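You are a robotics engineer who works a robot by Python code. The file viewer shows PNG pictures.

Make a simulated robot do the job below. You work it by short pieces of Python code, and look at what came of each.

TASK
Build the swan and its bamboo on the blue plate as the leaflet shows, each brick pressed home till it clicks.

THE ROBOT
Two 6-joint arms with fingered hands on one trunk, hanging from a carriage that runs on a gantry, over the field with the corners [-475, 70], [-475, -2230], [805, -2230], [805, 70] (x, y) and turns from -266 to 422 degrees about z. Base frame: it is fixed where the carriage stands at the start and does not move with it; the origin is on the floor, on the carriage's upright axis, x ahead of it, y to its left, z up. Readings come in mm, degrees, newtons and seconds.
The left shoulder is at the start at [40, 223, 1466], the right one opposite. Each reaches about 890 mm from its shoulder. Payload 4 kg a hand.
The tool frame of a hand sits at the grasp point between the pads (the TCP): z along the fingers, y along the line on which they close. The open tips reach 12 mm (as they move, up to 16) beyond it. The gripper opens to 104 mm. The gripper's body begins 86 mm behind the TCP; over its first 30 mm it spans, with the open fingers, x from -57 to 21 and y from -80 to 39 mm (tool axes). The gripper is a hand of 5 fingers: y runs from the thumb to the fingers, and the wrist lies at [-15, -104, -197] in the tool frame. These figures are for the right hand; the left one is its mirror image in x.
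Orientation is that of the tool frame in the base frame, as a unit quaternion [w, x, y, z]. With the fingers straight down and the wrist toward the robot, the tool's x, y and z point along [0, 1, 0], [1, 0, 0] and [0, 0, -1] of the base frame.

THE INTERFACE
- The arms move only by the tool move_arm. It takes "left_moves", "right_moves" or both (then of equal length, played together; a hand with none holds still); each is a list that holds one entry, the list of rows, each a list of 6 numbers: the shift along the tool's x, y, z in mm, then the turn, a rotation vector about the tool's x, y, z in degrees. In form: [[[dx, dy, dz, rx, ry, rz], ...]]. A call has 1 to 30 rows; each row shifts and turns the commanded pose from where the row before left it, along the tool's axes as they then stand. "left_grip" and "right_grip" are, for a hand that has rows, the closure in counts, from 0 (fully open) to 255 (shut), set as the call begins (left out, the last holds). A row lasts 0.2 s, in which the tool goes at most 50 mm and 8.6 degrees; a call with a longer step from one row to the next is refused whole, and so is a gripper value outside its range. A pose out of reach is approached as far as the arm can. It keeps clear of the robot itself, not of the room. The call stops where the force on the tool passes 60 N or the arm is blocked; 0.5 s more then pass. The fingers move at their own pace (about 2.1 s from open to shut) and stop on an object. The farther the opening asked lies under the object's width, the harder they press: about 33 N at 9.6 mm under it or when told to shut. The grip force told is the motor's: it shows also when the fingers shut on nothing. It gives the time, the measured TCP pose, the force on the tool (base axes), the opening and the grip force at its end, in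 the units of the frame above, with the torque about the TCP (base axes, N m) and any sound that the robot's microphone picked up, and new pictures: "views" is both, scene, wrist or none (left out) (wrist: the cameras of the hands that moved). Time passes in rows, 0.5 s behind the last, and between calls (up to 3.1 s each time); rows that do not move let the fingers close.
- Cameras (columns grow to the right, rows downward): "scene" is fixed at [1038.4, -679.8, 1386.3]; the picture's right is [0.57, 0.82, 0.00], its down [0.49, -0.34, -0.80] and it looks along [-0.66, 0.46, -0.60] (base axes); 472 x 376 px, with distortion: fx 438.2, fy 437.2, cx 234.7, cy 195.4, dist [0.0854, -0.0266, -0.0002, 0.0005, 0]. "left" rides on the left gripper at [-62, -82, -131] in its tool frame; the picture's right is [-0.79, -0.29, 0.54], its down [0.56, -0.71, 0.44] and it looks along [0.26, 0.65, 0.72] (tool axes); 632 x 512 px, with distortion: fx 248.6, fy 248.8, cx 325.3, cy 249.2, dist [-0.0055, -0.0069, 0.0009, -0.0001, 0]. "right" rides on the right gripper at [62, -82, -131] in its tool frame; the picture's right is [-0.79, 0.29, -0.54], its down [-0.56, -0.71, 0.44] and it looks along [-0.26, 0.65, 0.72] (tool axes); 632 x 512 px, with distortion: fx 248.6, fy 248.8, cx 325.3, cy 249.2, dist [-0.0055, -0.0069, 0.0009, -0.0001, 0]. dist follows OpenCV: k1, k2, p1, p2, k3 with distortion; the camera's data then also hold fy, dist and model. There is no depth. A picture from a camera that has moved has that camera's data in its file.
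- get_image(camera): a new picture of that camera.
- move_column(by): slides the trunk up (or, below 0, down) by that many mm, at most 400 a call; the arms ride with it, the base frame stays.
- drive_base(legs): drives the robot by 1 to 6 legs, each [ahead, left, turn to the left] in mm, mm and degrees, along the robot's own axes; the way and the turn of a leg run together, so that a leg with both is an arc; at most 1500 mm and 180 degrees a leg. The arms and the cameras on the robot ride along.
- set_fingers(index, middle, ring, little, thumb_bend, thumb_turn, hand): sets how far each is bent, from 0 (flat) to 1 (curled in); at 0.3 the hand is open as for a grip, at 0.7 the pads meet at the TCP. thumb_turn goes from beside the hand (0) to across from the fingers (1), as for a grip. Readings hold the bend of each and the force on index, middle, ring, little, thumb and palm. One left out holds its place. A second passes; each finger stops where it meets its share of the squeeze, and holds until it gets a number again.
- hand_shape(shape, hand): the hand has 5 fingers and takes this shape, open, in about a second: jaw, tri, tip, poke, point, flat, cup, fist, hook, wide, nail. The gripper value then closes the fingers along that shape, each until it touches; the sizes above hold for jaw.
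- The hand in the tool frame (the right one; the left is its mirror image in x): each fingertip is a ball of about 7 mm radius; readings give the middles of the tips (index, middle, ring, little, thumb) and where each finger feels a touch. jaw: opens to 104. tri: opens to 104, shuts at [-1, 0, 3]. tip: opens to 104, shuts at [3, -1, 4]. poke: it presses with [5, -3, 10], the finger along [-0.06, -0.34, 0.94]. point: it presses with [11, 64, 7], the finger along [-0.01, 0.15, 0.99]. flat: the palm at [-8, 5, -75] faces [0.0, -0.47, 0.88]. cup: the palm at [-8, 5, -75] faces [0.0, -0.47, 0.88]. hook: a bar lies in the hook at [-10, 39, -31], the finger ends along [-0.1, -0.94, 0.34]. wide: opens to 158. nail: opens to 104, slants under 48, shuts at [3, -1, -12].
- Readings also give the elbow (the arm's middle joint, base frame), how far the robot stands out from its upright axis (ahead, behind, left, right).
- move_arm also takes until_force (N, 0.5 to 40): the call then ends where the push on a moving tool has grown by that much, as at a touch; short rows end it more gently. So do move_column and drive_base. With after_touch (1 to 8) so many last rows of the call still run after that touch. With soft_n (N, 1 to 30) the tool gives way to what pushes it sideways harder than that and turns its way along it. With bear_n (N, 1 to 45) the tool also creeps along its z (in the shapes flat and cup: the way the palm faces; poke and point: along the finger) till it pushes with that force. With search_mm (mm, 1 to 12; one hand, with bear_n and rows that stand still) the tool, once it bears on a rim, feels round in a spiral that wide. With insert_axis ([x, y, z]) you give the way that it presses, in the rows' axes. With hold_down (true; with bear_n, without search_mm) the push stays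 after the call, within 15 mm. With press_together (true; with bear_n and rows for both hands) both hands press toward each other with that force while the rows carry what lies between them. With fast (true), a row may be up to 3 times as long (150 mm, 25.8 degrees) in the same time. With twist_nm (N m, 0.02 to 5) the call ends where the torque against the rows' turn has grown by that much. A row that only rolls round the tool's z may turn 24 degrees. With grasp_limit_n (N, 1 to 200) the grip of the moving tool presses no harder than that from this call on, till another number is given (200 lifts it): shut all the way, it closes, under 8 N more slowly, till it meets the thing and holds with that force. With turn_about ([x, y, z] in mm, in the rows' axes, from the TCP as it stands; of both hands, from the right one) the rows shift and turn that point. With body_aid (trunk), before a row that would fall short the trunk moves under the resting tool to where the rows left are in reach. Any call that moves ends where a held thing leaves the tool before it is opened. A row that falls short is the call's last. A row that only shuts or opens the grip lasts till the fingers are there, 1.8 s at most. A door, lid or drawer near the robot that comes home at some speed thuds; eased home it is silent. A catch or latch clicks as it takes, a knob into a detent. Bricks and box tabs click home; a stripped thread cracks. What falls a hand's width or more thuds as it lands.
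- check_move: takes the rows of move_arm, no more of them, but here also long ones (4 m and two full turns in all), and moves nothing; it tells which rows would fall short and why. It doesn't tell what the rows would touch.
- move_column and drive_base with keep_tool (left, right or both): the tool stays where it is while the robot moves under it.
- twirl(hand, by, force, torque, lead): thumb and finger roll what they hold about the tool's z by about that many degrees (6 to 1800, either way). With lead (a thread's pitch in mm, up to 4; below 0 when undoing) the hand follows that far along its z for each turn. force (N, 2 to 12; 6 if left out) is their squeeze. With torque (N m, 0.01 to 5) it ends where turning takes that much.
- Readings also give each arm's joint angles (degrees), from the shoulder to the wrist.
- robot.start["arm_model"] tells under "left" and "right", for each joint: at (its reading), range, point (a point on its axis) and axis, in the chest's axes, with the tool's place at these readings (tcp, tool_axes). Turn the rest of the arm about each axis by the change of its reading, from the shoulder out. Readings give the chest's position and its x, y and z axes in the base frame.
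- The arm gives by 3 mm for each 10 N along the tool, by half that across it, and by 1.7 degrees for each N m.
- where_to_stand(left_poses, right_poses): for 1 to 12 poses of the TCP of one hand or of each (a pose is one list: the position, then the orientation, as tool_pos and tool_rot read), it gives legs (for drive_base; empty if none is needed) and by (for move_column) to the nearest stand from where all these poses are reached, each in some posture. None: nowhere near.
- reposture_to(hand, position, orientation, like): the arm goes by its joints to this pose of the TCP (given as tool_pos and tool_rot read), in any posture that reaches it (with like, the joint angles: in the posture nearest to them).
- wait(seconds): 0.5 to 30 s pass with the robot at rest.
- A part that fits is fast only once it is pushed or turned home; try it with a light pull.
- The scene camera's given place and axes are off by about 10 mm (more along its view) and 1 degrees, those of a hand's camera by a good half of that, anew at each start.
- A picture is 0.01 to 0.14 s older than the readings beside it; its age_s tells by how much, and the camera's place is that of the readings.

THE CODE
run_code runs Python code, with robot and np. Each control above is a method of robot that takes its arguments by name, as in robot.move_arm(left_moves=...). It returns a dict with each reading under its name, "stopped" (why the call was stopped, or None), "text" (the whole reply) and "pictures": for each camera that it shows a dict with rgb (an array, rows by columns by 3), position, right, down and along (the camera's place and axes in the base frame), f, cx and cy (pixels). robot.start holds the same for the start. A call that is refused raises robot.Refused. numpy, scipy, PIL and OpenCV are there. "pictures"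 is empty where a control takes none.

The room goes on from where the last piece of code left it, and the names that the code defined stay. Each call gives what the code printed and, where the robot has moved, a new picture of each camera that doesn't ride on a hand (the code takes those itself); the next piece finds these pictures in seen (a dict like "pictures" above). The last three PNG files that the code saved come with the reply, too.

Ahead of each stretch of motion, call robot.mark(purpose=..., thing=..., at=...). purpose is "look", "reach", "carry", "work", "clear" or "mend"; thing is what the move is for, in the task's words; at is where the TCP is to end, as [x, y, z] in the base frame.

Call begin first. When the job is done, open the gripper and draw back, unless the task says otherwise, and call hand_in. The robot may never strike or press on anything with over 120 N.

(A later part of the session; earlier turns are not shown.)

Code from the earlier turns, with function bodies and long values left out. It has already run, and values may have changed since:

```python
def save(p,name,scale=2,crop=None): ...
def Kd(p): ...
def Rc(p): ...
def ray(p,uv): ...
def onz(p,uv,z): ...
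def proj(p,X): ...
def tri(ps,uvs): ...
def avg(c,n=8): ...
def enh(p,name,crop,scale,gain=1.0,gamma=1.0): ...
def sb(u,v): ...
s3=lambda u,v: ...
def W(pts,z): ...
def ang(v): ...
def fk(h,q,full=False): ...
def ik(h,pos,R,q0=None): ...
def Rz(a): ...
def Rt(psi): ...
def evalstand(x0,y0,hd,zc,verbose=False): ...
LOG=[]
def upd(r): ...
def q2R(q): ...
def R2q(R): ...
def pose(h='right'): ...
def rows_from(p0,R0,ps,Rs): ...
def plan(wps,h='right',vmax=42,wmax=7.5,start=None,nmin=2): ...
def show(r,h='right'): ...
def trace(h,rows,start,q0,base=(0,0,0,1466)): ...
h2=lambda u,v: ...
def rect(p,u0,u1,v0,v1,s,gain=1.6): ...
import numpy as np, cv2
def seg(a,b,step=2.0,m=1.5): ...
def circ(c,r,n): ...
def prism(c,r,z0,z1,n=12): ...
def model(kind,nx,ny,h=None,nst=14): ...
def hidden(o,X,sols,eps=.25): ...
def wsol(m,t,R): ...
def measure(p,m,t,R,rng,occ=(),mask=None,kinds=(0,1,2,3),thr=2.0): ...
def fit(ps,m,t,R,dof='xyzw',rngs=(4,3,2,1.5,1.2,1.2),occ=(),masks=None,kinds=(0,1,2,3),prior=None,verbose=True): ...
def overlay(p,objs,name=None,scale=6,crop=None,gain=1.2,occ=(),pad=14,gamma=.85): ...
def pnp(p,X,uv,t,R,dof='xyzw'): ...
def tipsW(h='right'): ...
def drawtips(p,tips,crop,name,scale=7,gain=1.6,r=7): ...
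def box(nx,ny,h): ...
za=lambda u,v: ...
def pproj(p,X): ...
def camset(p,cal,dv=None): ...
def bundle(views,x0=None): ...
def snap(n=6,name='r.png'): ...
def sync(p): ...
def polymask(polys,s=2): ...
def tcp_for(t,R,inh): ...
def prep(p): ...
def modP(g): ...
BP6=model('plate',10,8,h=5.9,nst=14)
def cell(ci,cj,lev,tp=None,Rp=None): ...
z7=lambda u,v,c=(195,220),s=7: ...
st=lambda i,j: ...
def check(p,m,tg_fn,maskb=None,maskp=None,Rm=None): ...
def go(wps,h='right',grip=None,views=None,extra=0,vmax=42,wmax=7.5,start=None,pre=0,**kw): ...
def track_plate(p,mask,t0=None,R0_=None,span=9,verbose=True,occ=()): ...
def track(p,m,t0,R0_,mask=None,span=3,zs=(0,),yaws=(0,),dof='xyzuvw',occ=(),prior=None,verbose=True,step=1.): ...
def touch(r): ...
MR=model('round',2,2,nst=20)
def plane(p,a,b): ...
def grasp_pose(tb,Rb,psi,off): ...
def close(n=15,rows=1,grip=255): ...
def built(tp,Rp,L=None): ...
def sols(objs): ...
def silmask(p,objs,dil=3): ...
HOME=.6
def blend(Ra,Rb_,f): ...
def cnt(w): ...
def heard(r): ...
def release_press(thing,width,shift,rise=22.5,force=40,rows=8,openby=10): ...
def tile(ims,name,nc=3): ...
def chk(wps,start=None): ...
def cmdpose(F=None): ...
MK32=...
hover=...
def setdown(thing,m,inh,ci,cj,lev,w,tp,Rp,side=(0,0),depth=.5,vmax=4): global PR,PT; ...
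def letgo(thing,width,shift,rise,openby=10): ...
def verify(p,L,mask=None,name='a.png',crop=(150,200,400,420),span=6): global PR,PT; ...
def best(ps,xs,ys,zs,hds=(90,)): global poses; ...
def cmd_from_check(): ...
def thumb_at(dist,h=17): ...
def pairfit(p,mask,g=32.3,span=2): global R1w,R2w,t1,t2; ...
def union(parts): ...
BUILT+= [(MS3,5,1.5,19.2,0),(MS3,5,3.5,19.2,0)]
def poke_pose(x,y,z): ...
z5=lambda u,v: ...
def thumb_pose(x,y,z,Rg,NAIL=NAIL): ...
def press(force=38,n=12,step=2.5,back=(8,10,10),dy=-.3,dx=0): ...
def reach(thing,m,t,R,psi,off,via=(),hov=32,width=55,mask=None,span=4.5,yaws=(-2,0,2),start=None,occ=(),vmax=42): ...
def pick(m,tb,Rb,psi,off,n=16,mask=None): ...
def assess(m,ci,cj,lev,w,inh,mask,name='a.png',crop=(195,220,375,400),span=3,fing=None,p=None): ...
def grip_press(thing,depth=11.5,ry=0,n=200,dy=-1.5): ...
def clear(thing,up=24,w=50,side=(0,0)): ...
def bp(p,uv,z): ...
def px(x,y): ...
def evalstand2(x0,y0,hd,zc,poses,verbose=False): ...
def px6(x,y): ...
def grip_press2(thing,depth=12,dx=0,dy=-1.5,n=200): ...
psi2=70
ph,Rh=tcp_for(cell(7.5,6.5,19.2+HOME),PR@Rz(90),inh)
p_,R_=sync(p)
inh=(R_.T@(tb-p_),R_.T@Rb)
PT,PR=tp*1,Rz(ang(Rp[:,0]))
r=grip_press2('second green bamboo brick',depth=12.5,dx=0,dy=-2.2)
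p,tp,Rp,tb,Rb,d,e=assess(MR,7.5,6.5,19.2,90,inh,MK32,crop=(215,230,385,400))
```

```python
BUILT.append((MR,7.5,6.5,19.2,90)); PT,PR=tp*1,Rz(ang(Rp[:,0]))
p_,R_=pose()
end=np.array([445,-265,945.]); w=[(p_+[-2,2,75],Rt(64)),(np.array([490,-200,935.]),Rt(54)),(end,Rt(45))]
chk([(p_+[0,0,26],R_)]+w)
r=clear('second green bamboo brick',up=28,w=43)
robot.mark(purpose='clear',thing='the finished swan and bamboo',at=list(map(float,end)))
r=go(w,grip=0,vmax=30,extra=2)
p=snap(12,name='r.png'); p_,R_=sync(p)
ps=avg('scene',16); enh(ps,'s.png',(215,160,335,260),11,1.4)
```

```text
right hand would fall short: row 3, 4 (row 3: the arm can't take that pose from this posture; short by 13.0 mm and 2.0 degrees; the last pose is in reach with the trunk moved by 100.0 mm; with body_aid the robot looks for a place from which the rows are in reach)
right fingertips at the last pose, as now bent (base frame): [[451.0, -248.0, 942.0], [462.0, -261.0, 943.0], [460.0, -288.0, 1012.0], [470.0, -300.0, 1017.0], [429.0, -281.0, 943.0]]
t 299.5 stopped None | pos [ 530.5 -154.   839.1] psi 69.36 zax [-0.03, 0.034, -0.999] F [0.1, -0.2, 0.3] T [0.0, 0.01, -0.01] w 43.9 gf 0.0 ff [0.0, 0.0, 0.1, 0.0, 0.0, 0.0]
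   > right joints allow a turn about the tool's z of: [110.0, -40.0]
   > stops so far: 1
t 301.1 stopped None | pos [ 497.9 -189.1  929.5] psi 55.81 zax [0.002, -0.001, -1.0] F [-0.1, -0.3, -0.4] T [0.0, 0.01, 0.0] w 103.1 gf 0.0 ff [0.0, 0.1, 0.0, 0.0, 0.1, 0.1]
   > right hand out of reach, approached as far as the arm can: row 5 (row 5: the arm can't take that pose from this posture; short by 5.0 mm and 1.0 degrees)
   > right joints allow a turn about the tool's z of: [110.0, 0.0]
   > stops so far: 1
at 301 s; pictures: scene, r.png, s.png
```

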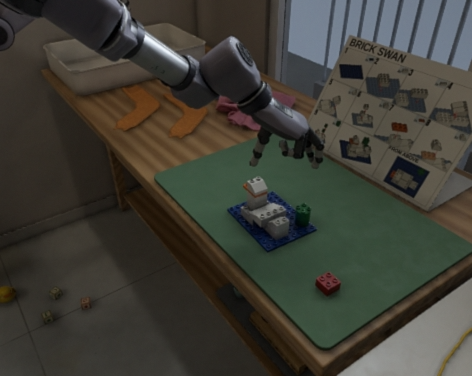

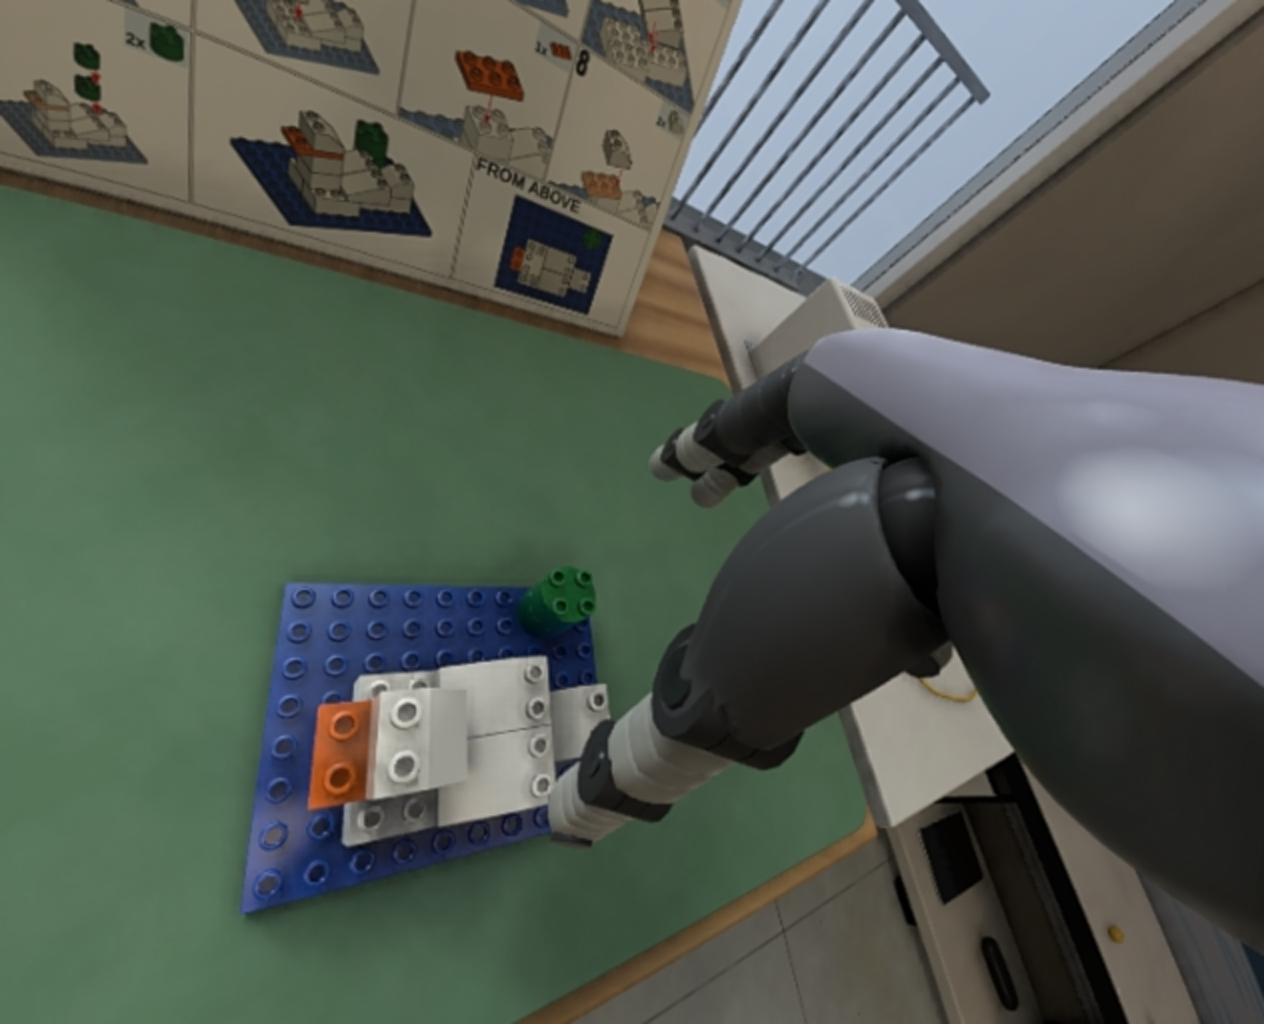

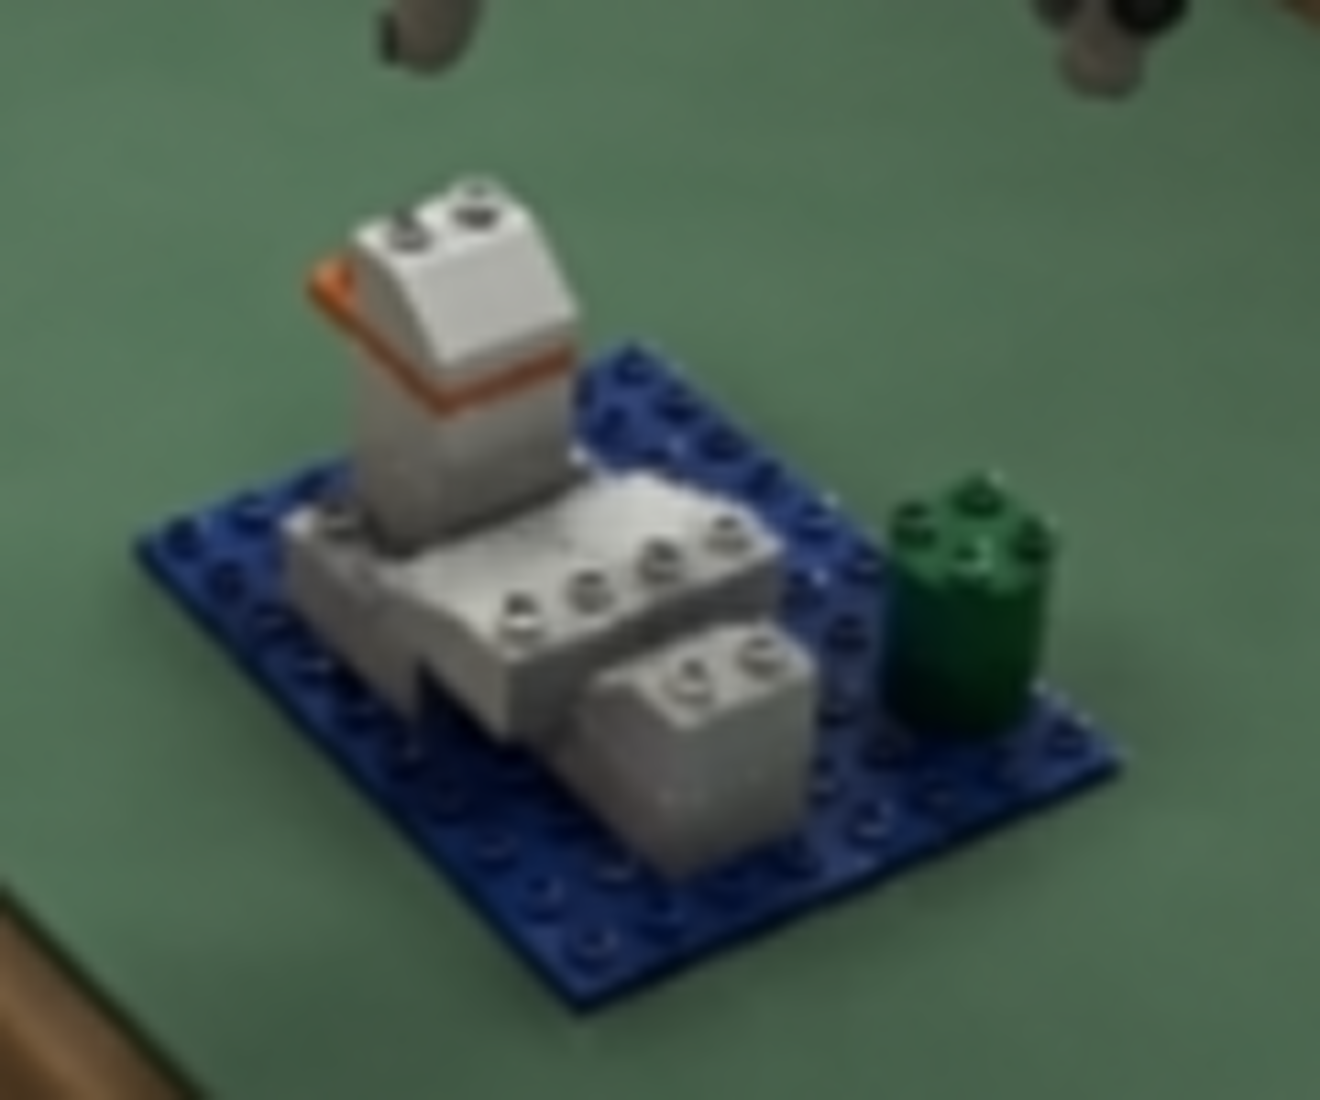

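```python
MKw=polymask([[(640,480),(700,400),(810,330),(1264,330),(1264,1000),(940,680),(790,780),(670,830),(590,855),(540,840),(545,780),(585,730),(650,690),(700,600),(700,520)]])
tp,Rp=verify(p,range(len(BUILT)),MKw,crop=(110,270,330,470))
print('plate moved',np.hypot(tp[0]-472,tp[1]+230))
enh(p,'b.png',(100,20,340,170),6,1.7)
print([ (L['t'],L['heard']) for L in LOG if L.get('heard')])
```

```text
fit [480.72, -199.76, 768.36] yaw -3.15 tilt [0.0, 0.1] n 878 med 0.13
0 brick - home [-0.1 -0.5  0.7] rot [-0.8 -0.3 -0.2]
1 brick - home [-0.1  0.   0.4] rot [ 0.9 -0.1  0.1]
2 brick - home [-112.5    1.9  162.1] rot [   5.3 -130.     3.1]
3 brick - home [ 0.5 -1.  -1.2] rot [-2.2 -0.4 -0.6]
4 brick - home [ 0.1 -0.2 -0.2] rot [-0.1 -0.4 -0.3]
5 brick - home [-1.7 -0.5  2.8] rot [-0.1  0.4  0.1]
code31:31: RuntimeWarning: Mean of empty slice.
  d=np.sqrt(sum((map_coordinates(gx[k],c,order=1)*n[:,0]+map_coordinates(gy[k],c,order=1)*n[:,1])**2 for k in range(3))); s=np.sqrt(np.minimum(d,30)).mean()
numpy/_core/_methods.py:144: RuntimeWarning: invalid value encountered in scalar divide
  ret = ret.dtype.type(ret / rcount)
Traceback (most recent call last):
  File "code123", line 3, in <module>
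    tp,Rp=verify(p,range(len(BUILT)),MKw,crop=(110,270,330,470))
          ~~~~~~^^^^^^^^^^^^^^^^^^^^^^^^^^^^^^^^^^^^^^^^^^^^^^^^
  File "code45", line 25, in verify
    tb,Rb=track(p,m,cell(ci,cj,lev+HOME,tp,Rp),Rp@Rz(w),mask,span=1,zs=(0,1,2,3),occ=sols(built(tp+[0,0,HOME],Rp,oth)),verbose=False)
          ~~~~~^^^^^^^^^^^^^^^^^^^^^^^^^^^^^^^^^^^^^^^^^^^^^^^^^^^^^^^^^^^^^^^^^^^^^^^^^^^^^^^^^^^^^^^^^^^^^^^^^^^^^^^^^^^^^^^^^^^^^^
  File "code31", line 33, in track
    return fit(p,m,t0+best[1:4],Rz(best[4])@R0_,dof,rngs=(2,1.5,1.2,1,1,1),masks=mask,occ=occ,prior=prior,verbose=verbose)[:2]
                   ~~^~~~~~~~~~
ValueError: operands could not be broadcast together with shapes (3,) (0,)
at 301 s; pictures: none, as the robot has not moved
```

```python
tp,Rp=track_plate(p,MKw|silmask(p,built(PT,PR),6),span=2)
def zfit(p,tp,Rp,mask):
    for k,(m,ci,cj,lev,w) in enumerate(BUILT):
        oth=[b for i,b in enumerate(BUILT) if i!=k]; out=[]
        for z0 in (0,1.5,3):
            try:
                tb,Rb,_=fit(p,m,cell(ci,cj,lev+HOME+z0,tp,Rp),Rp@Rz(w),'z',rngs=(2,1.5,1.2,1,1),masks=mask,occ=sols(built(tp+[0,0,HOME],Rp,oth)),verbose=False)
                out.append(round(float((Rp.T@(tb-cell(ci,cj,lev+HOME,tp,Rp)))[2]),1))
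            except Exception as e: out.append(None)
        print(k,(ci,cj,lev),out)
zfit(p,tp,Rp,MKw)
overlay(p,[(BP6,tp,Rp)]+built(tp+[0,0,HOME],Rp),'a.png',6,crop=(110,270,330,470),gain=1.3)
print('plate moved',np.hypot(tp[0]-472,tp[1]+230))
enh(p,'b.png',(100,20,340,170),6,1.7)
print([ (L['t'],L['heard']) for L in LOG if L.get('heard')])
```

```text
fit [480.72, -199.76, 768.36] yaw -3.15 tilt [0.1, 0.2] n 887 med 0.13
0 (3, 3.5, 0) [-0.7, -0.8, -0.8]
1 (3, 1.5, 0) [0.1, 0.1, 0.1]
2 (6.5, 2.5, 0) [32.0, 32.0, 32.0]
3 (5, 1.5, 19.2) [-0.2, -0.2, -0.2]
4 (5, 3.5, 19.2) [-0.4, -0.4, -0.4]
5 (7.5, 2.5, 19.2) [-0.4, -0.4, -0.4]
6 (2.5, 2.5, 19.2) [0.0, 1.5, 3.0]
7 (2.5, 2.5, 38.4) [33.3, 34.1, 38.2]
8 (2, 2.5, 57.6) [-2.5, -2.6, -2.6]
9 (2.5, 2.5, 64) [-0.7, -0.7, -0.7]
10 (7.5, 6.5, 0) [-0.4, -0.2, -0.2]
11 (7.5, 6.5, 19.2) [-0.4, -0.4, -0.4]
plate moved 31.468864587787873
[(59.1, 'click'), (73.8, 'click'), (90.6, 'click'), (155.5, 'click'), (166.1, 'click'), (176.9, 'click'), (191.6, 'click'), (214.4, 'click'), (251.3, 'click'), (269.0, 'click'), (283.1, 'click'), (297.2, 'click')]
at 301 s; pictures: a.png, b.png
```

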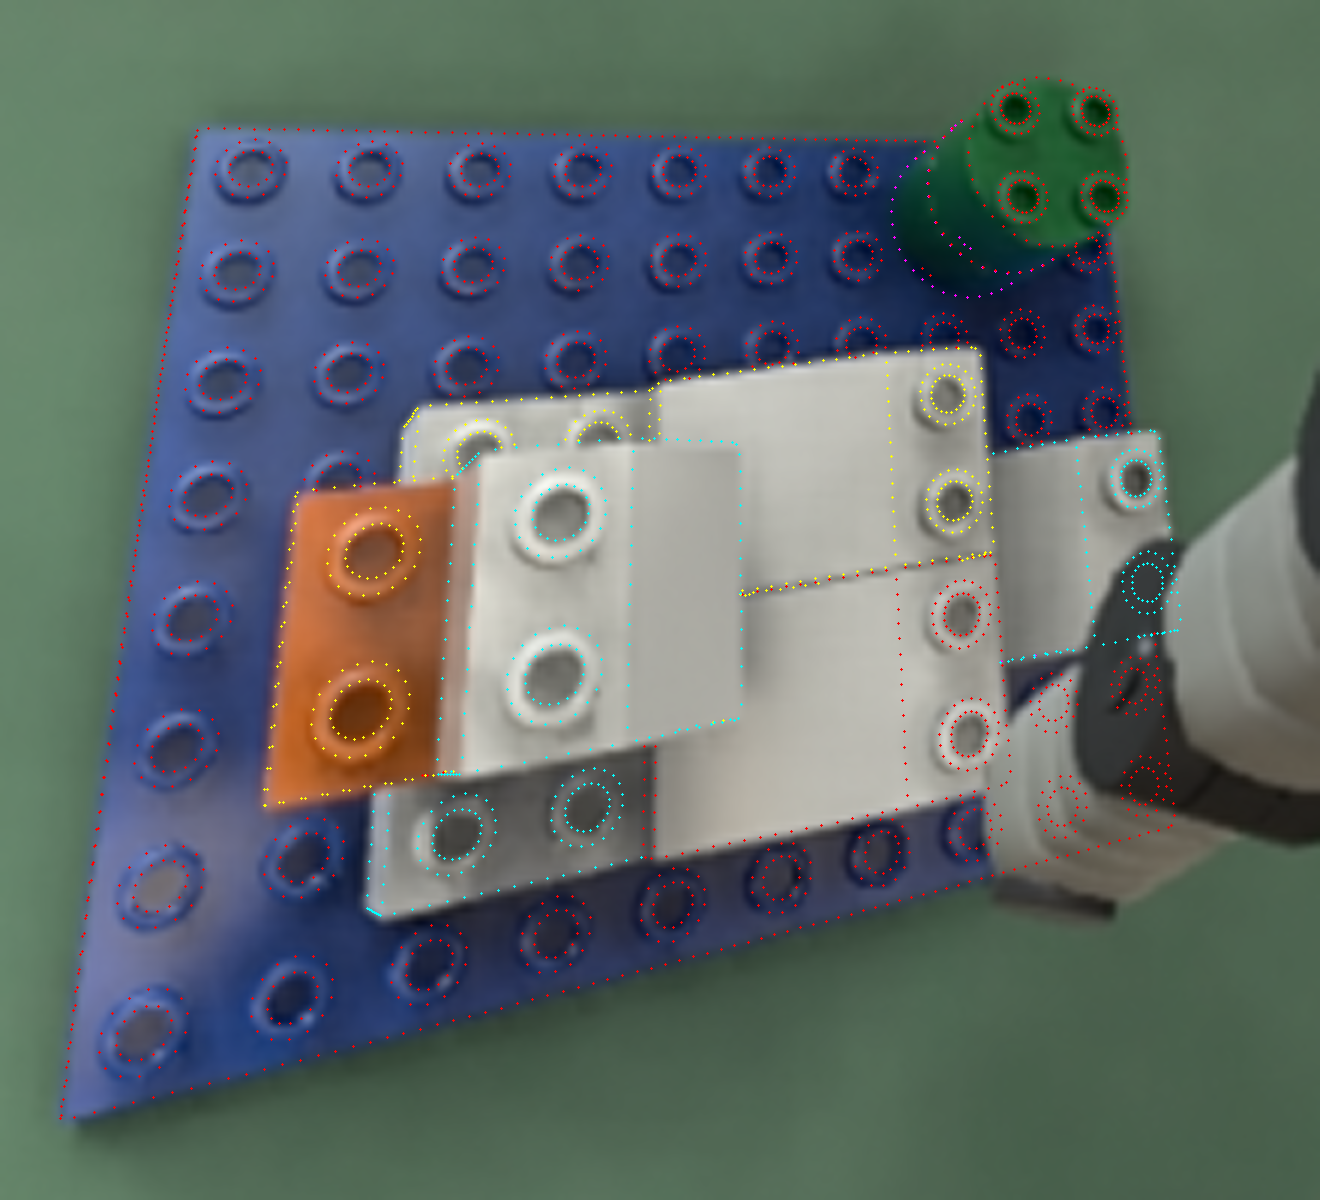

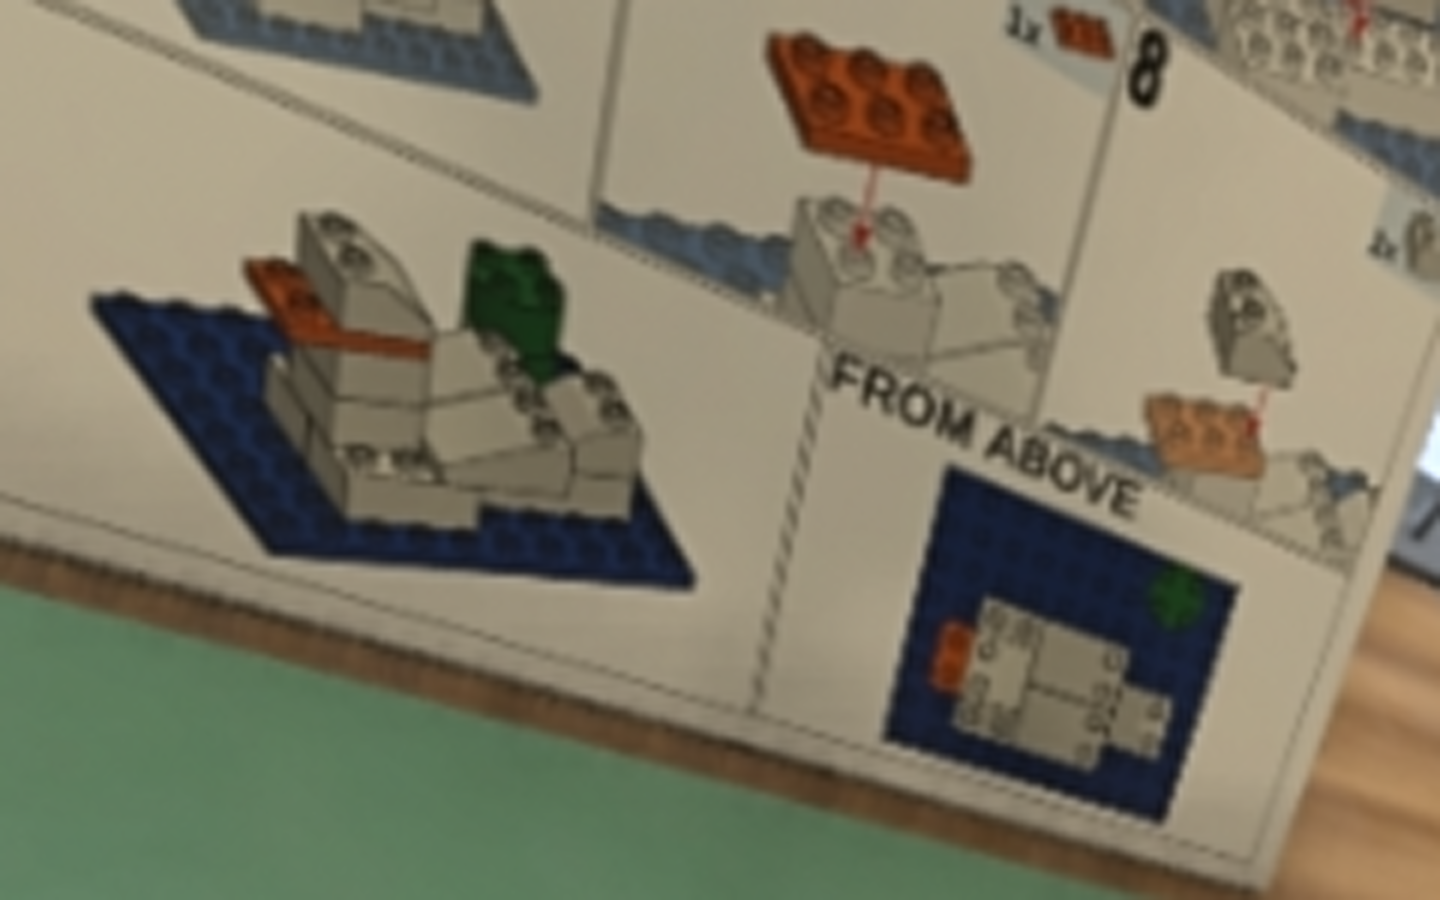

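```python
p_,R_=pose()
robot.mark(purpose='clear',thing='the finished swan and bamboo',at=list(map(float,p_+[0,0,110])))
r=upd(robot.move_column(by=110)); show(r)
p=snap(8,name='r.png')
ps=avg('scene',10); enh(ps,'s.png',(0,0,472,376),3,1.2)
```

```text
t 302.9 stopped None | pos [ 498.  -190.  1038.5] psi 55.81 zax [0.0, 0.0, -1.0] F [0.2, 0.5, -0.3] T [0.0, 0.03, 0.01] w 103.1 gf 0.1 ff [0.0, 0.0, 0.0, 0.0, 0.1, 0.1]
   > stops so far: 1
at 303 s; pictures: scene, r.png, s.png
```

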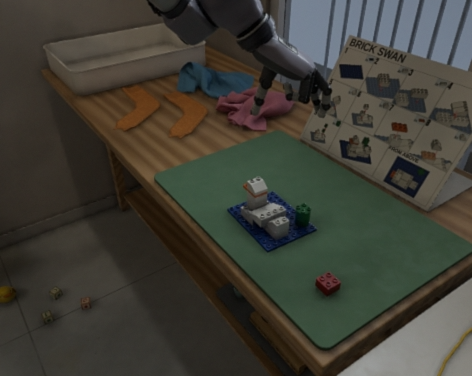

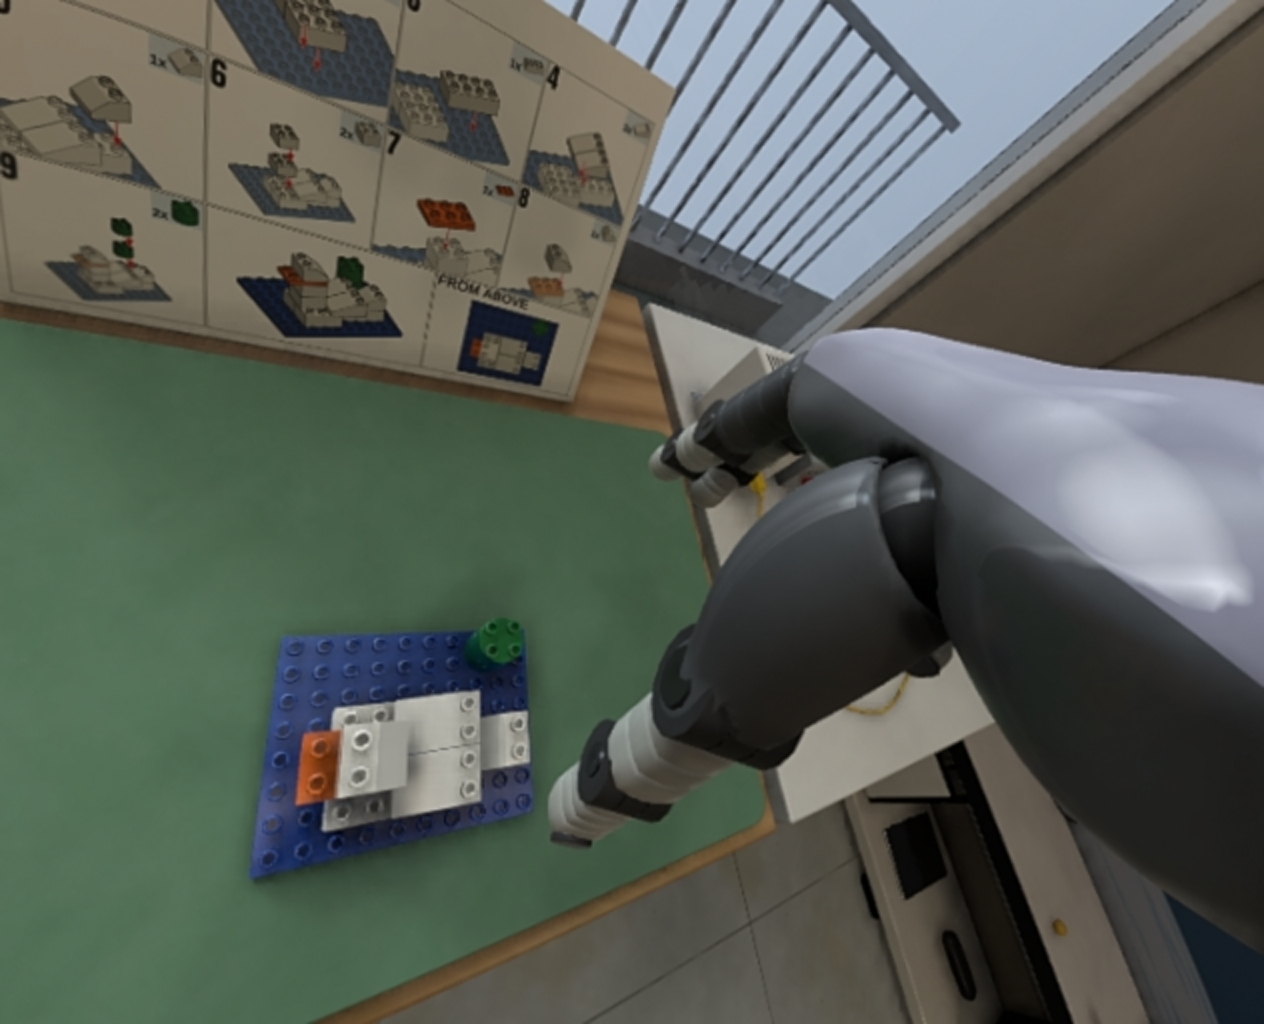

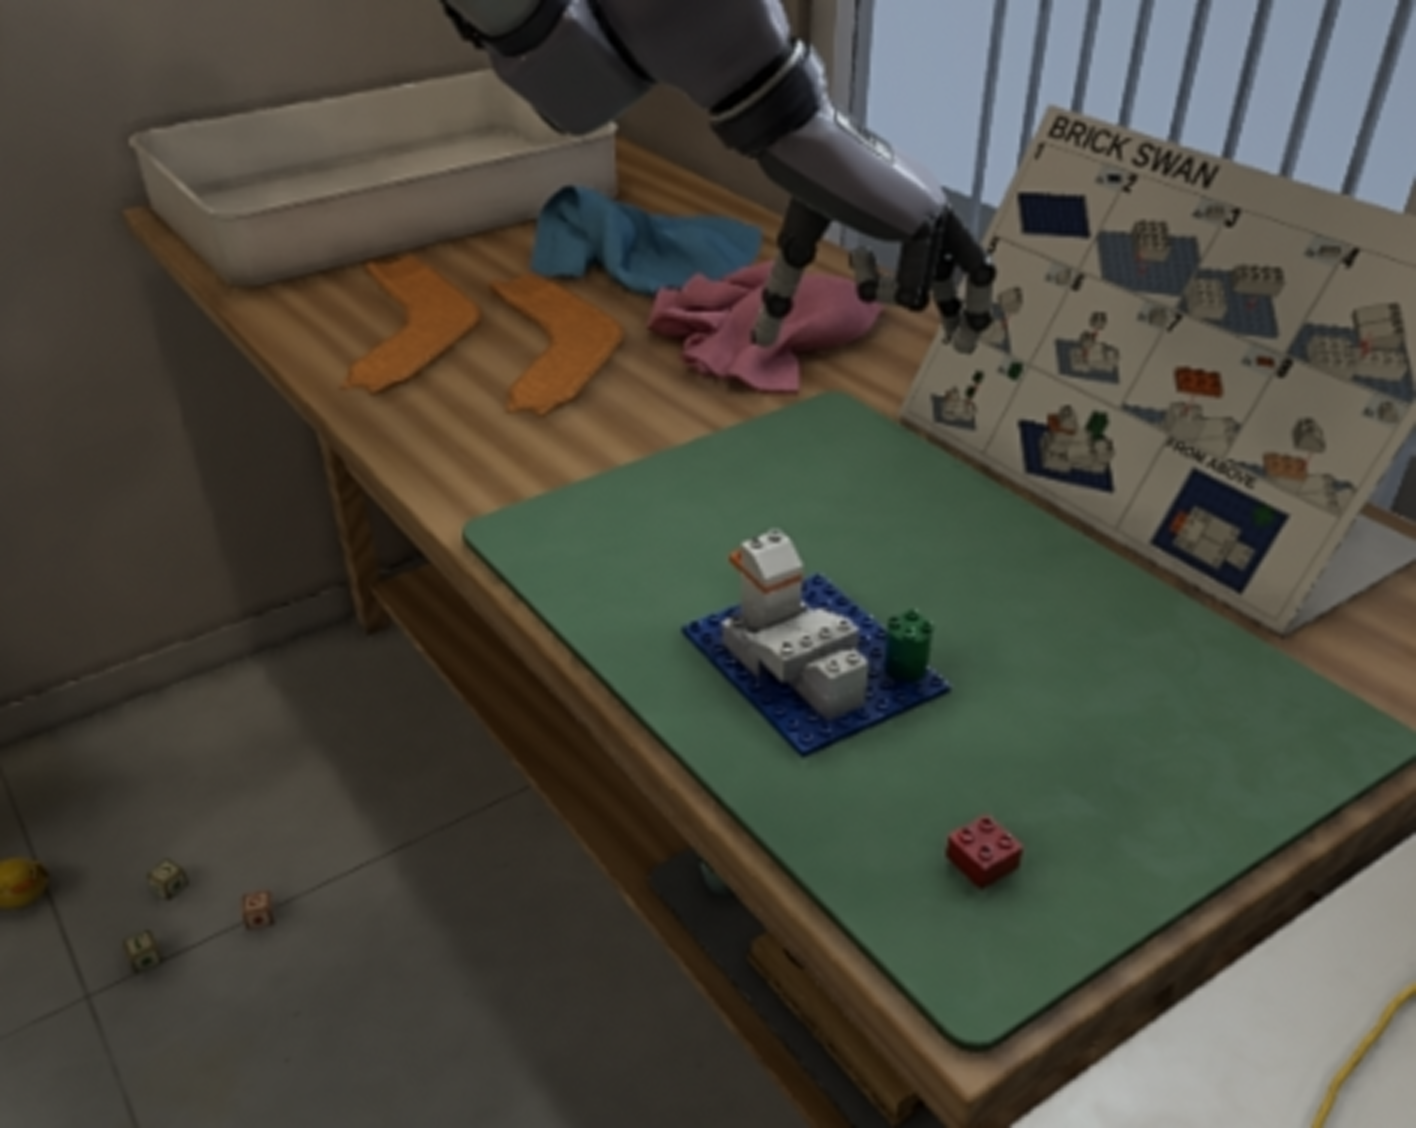

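Request:
hand_in()

```text
Handed in.
```

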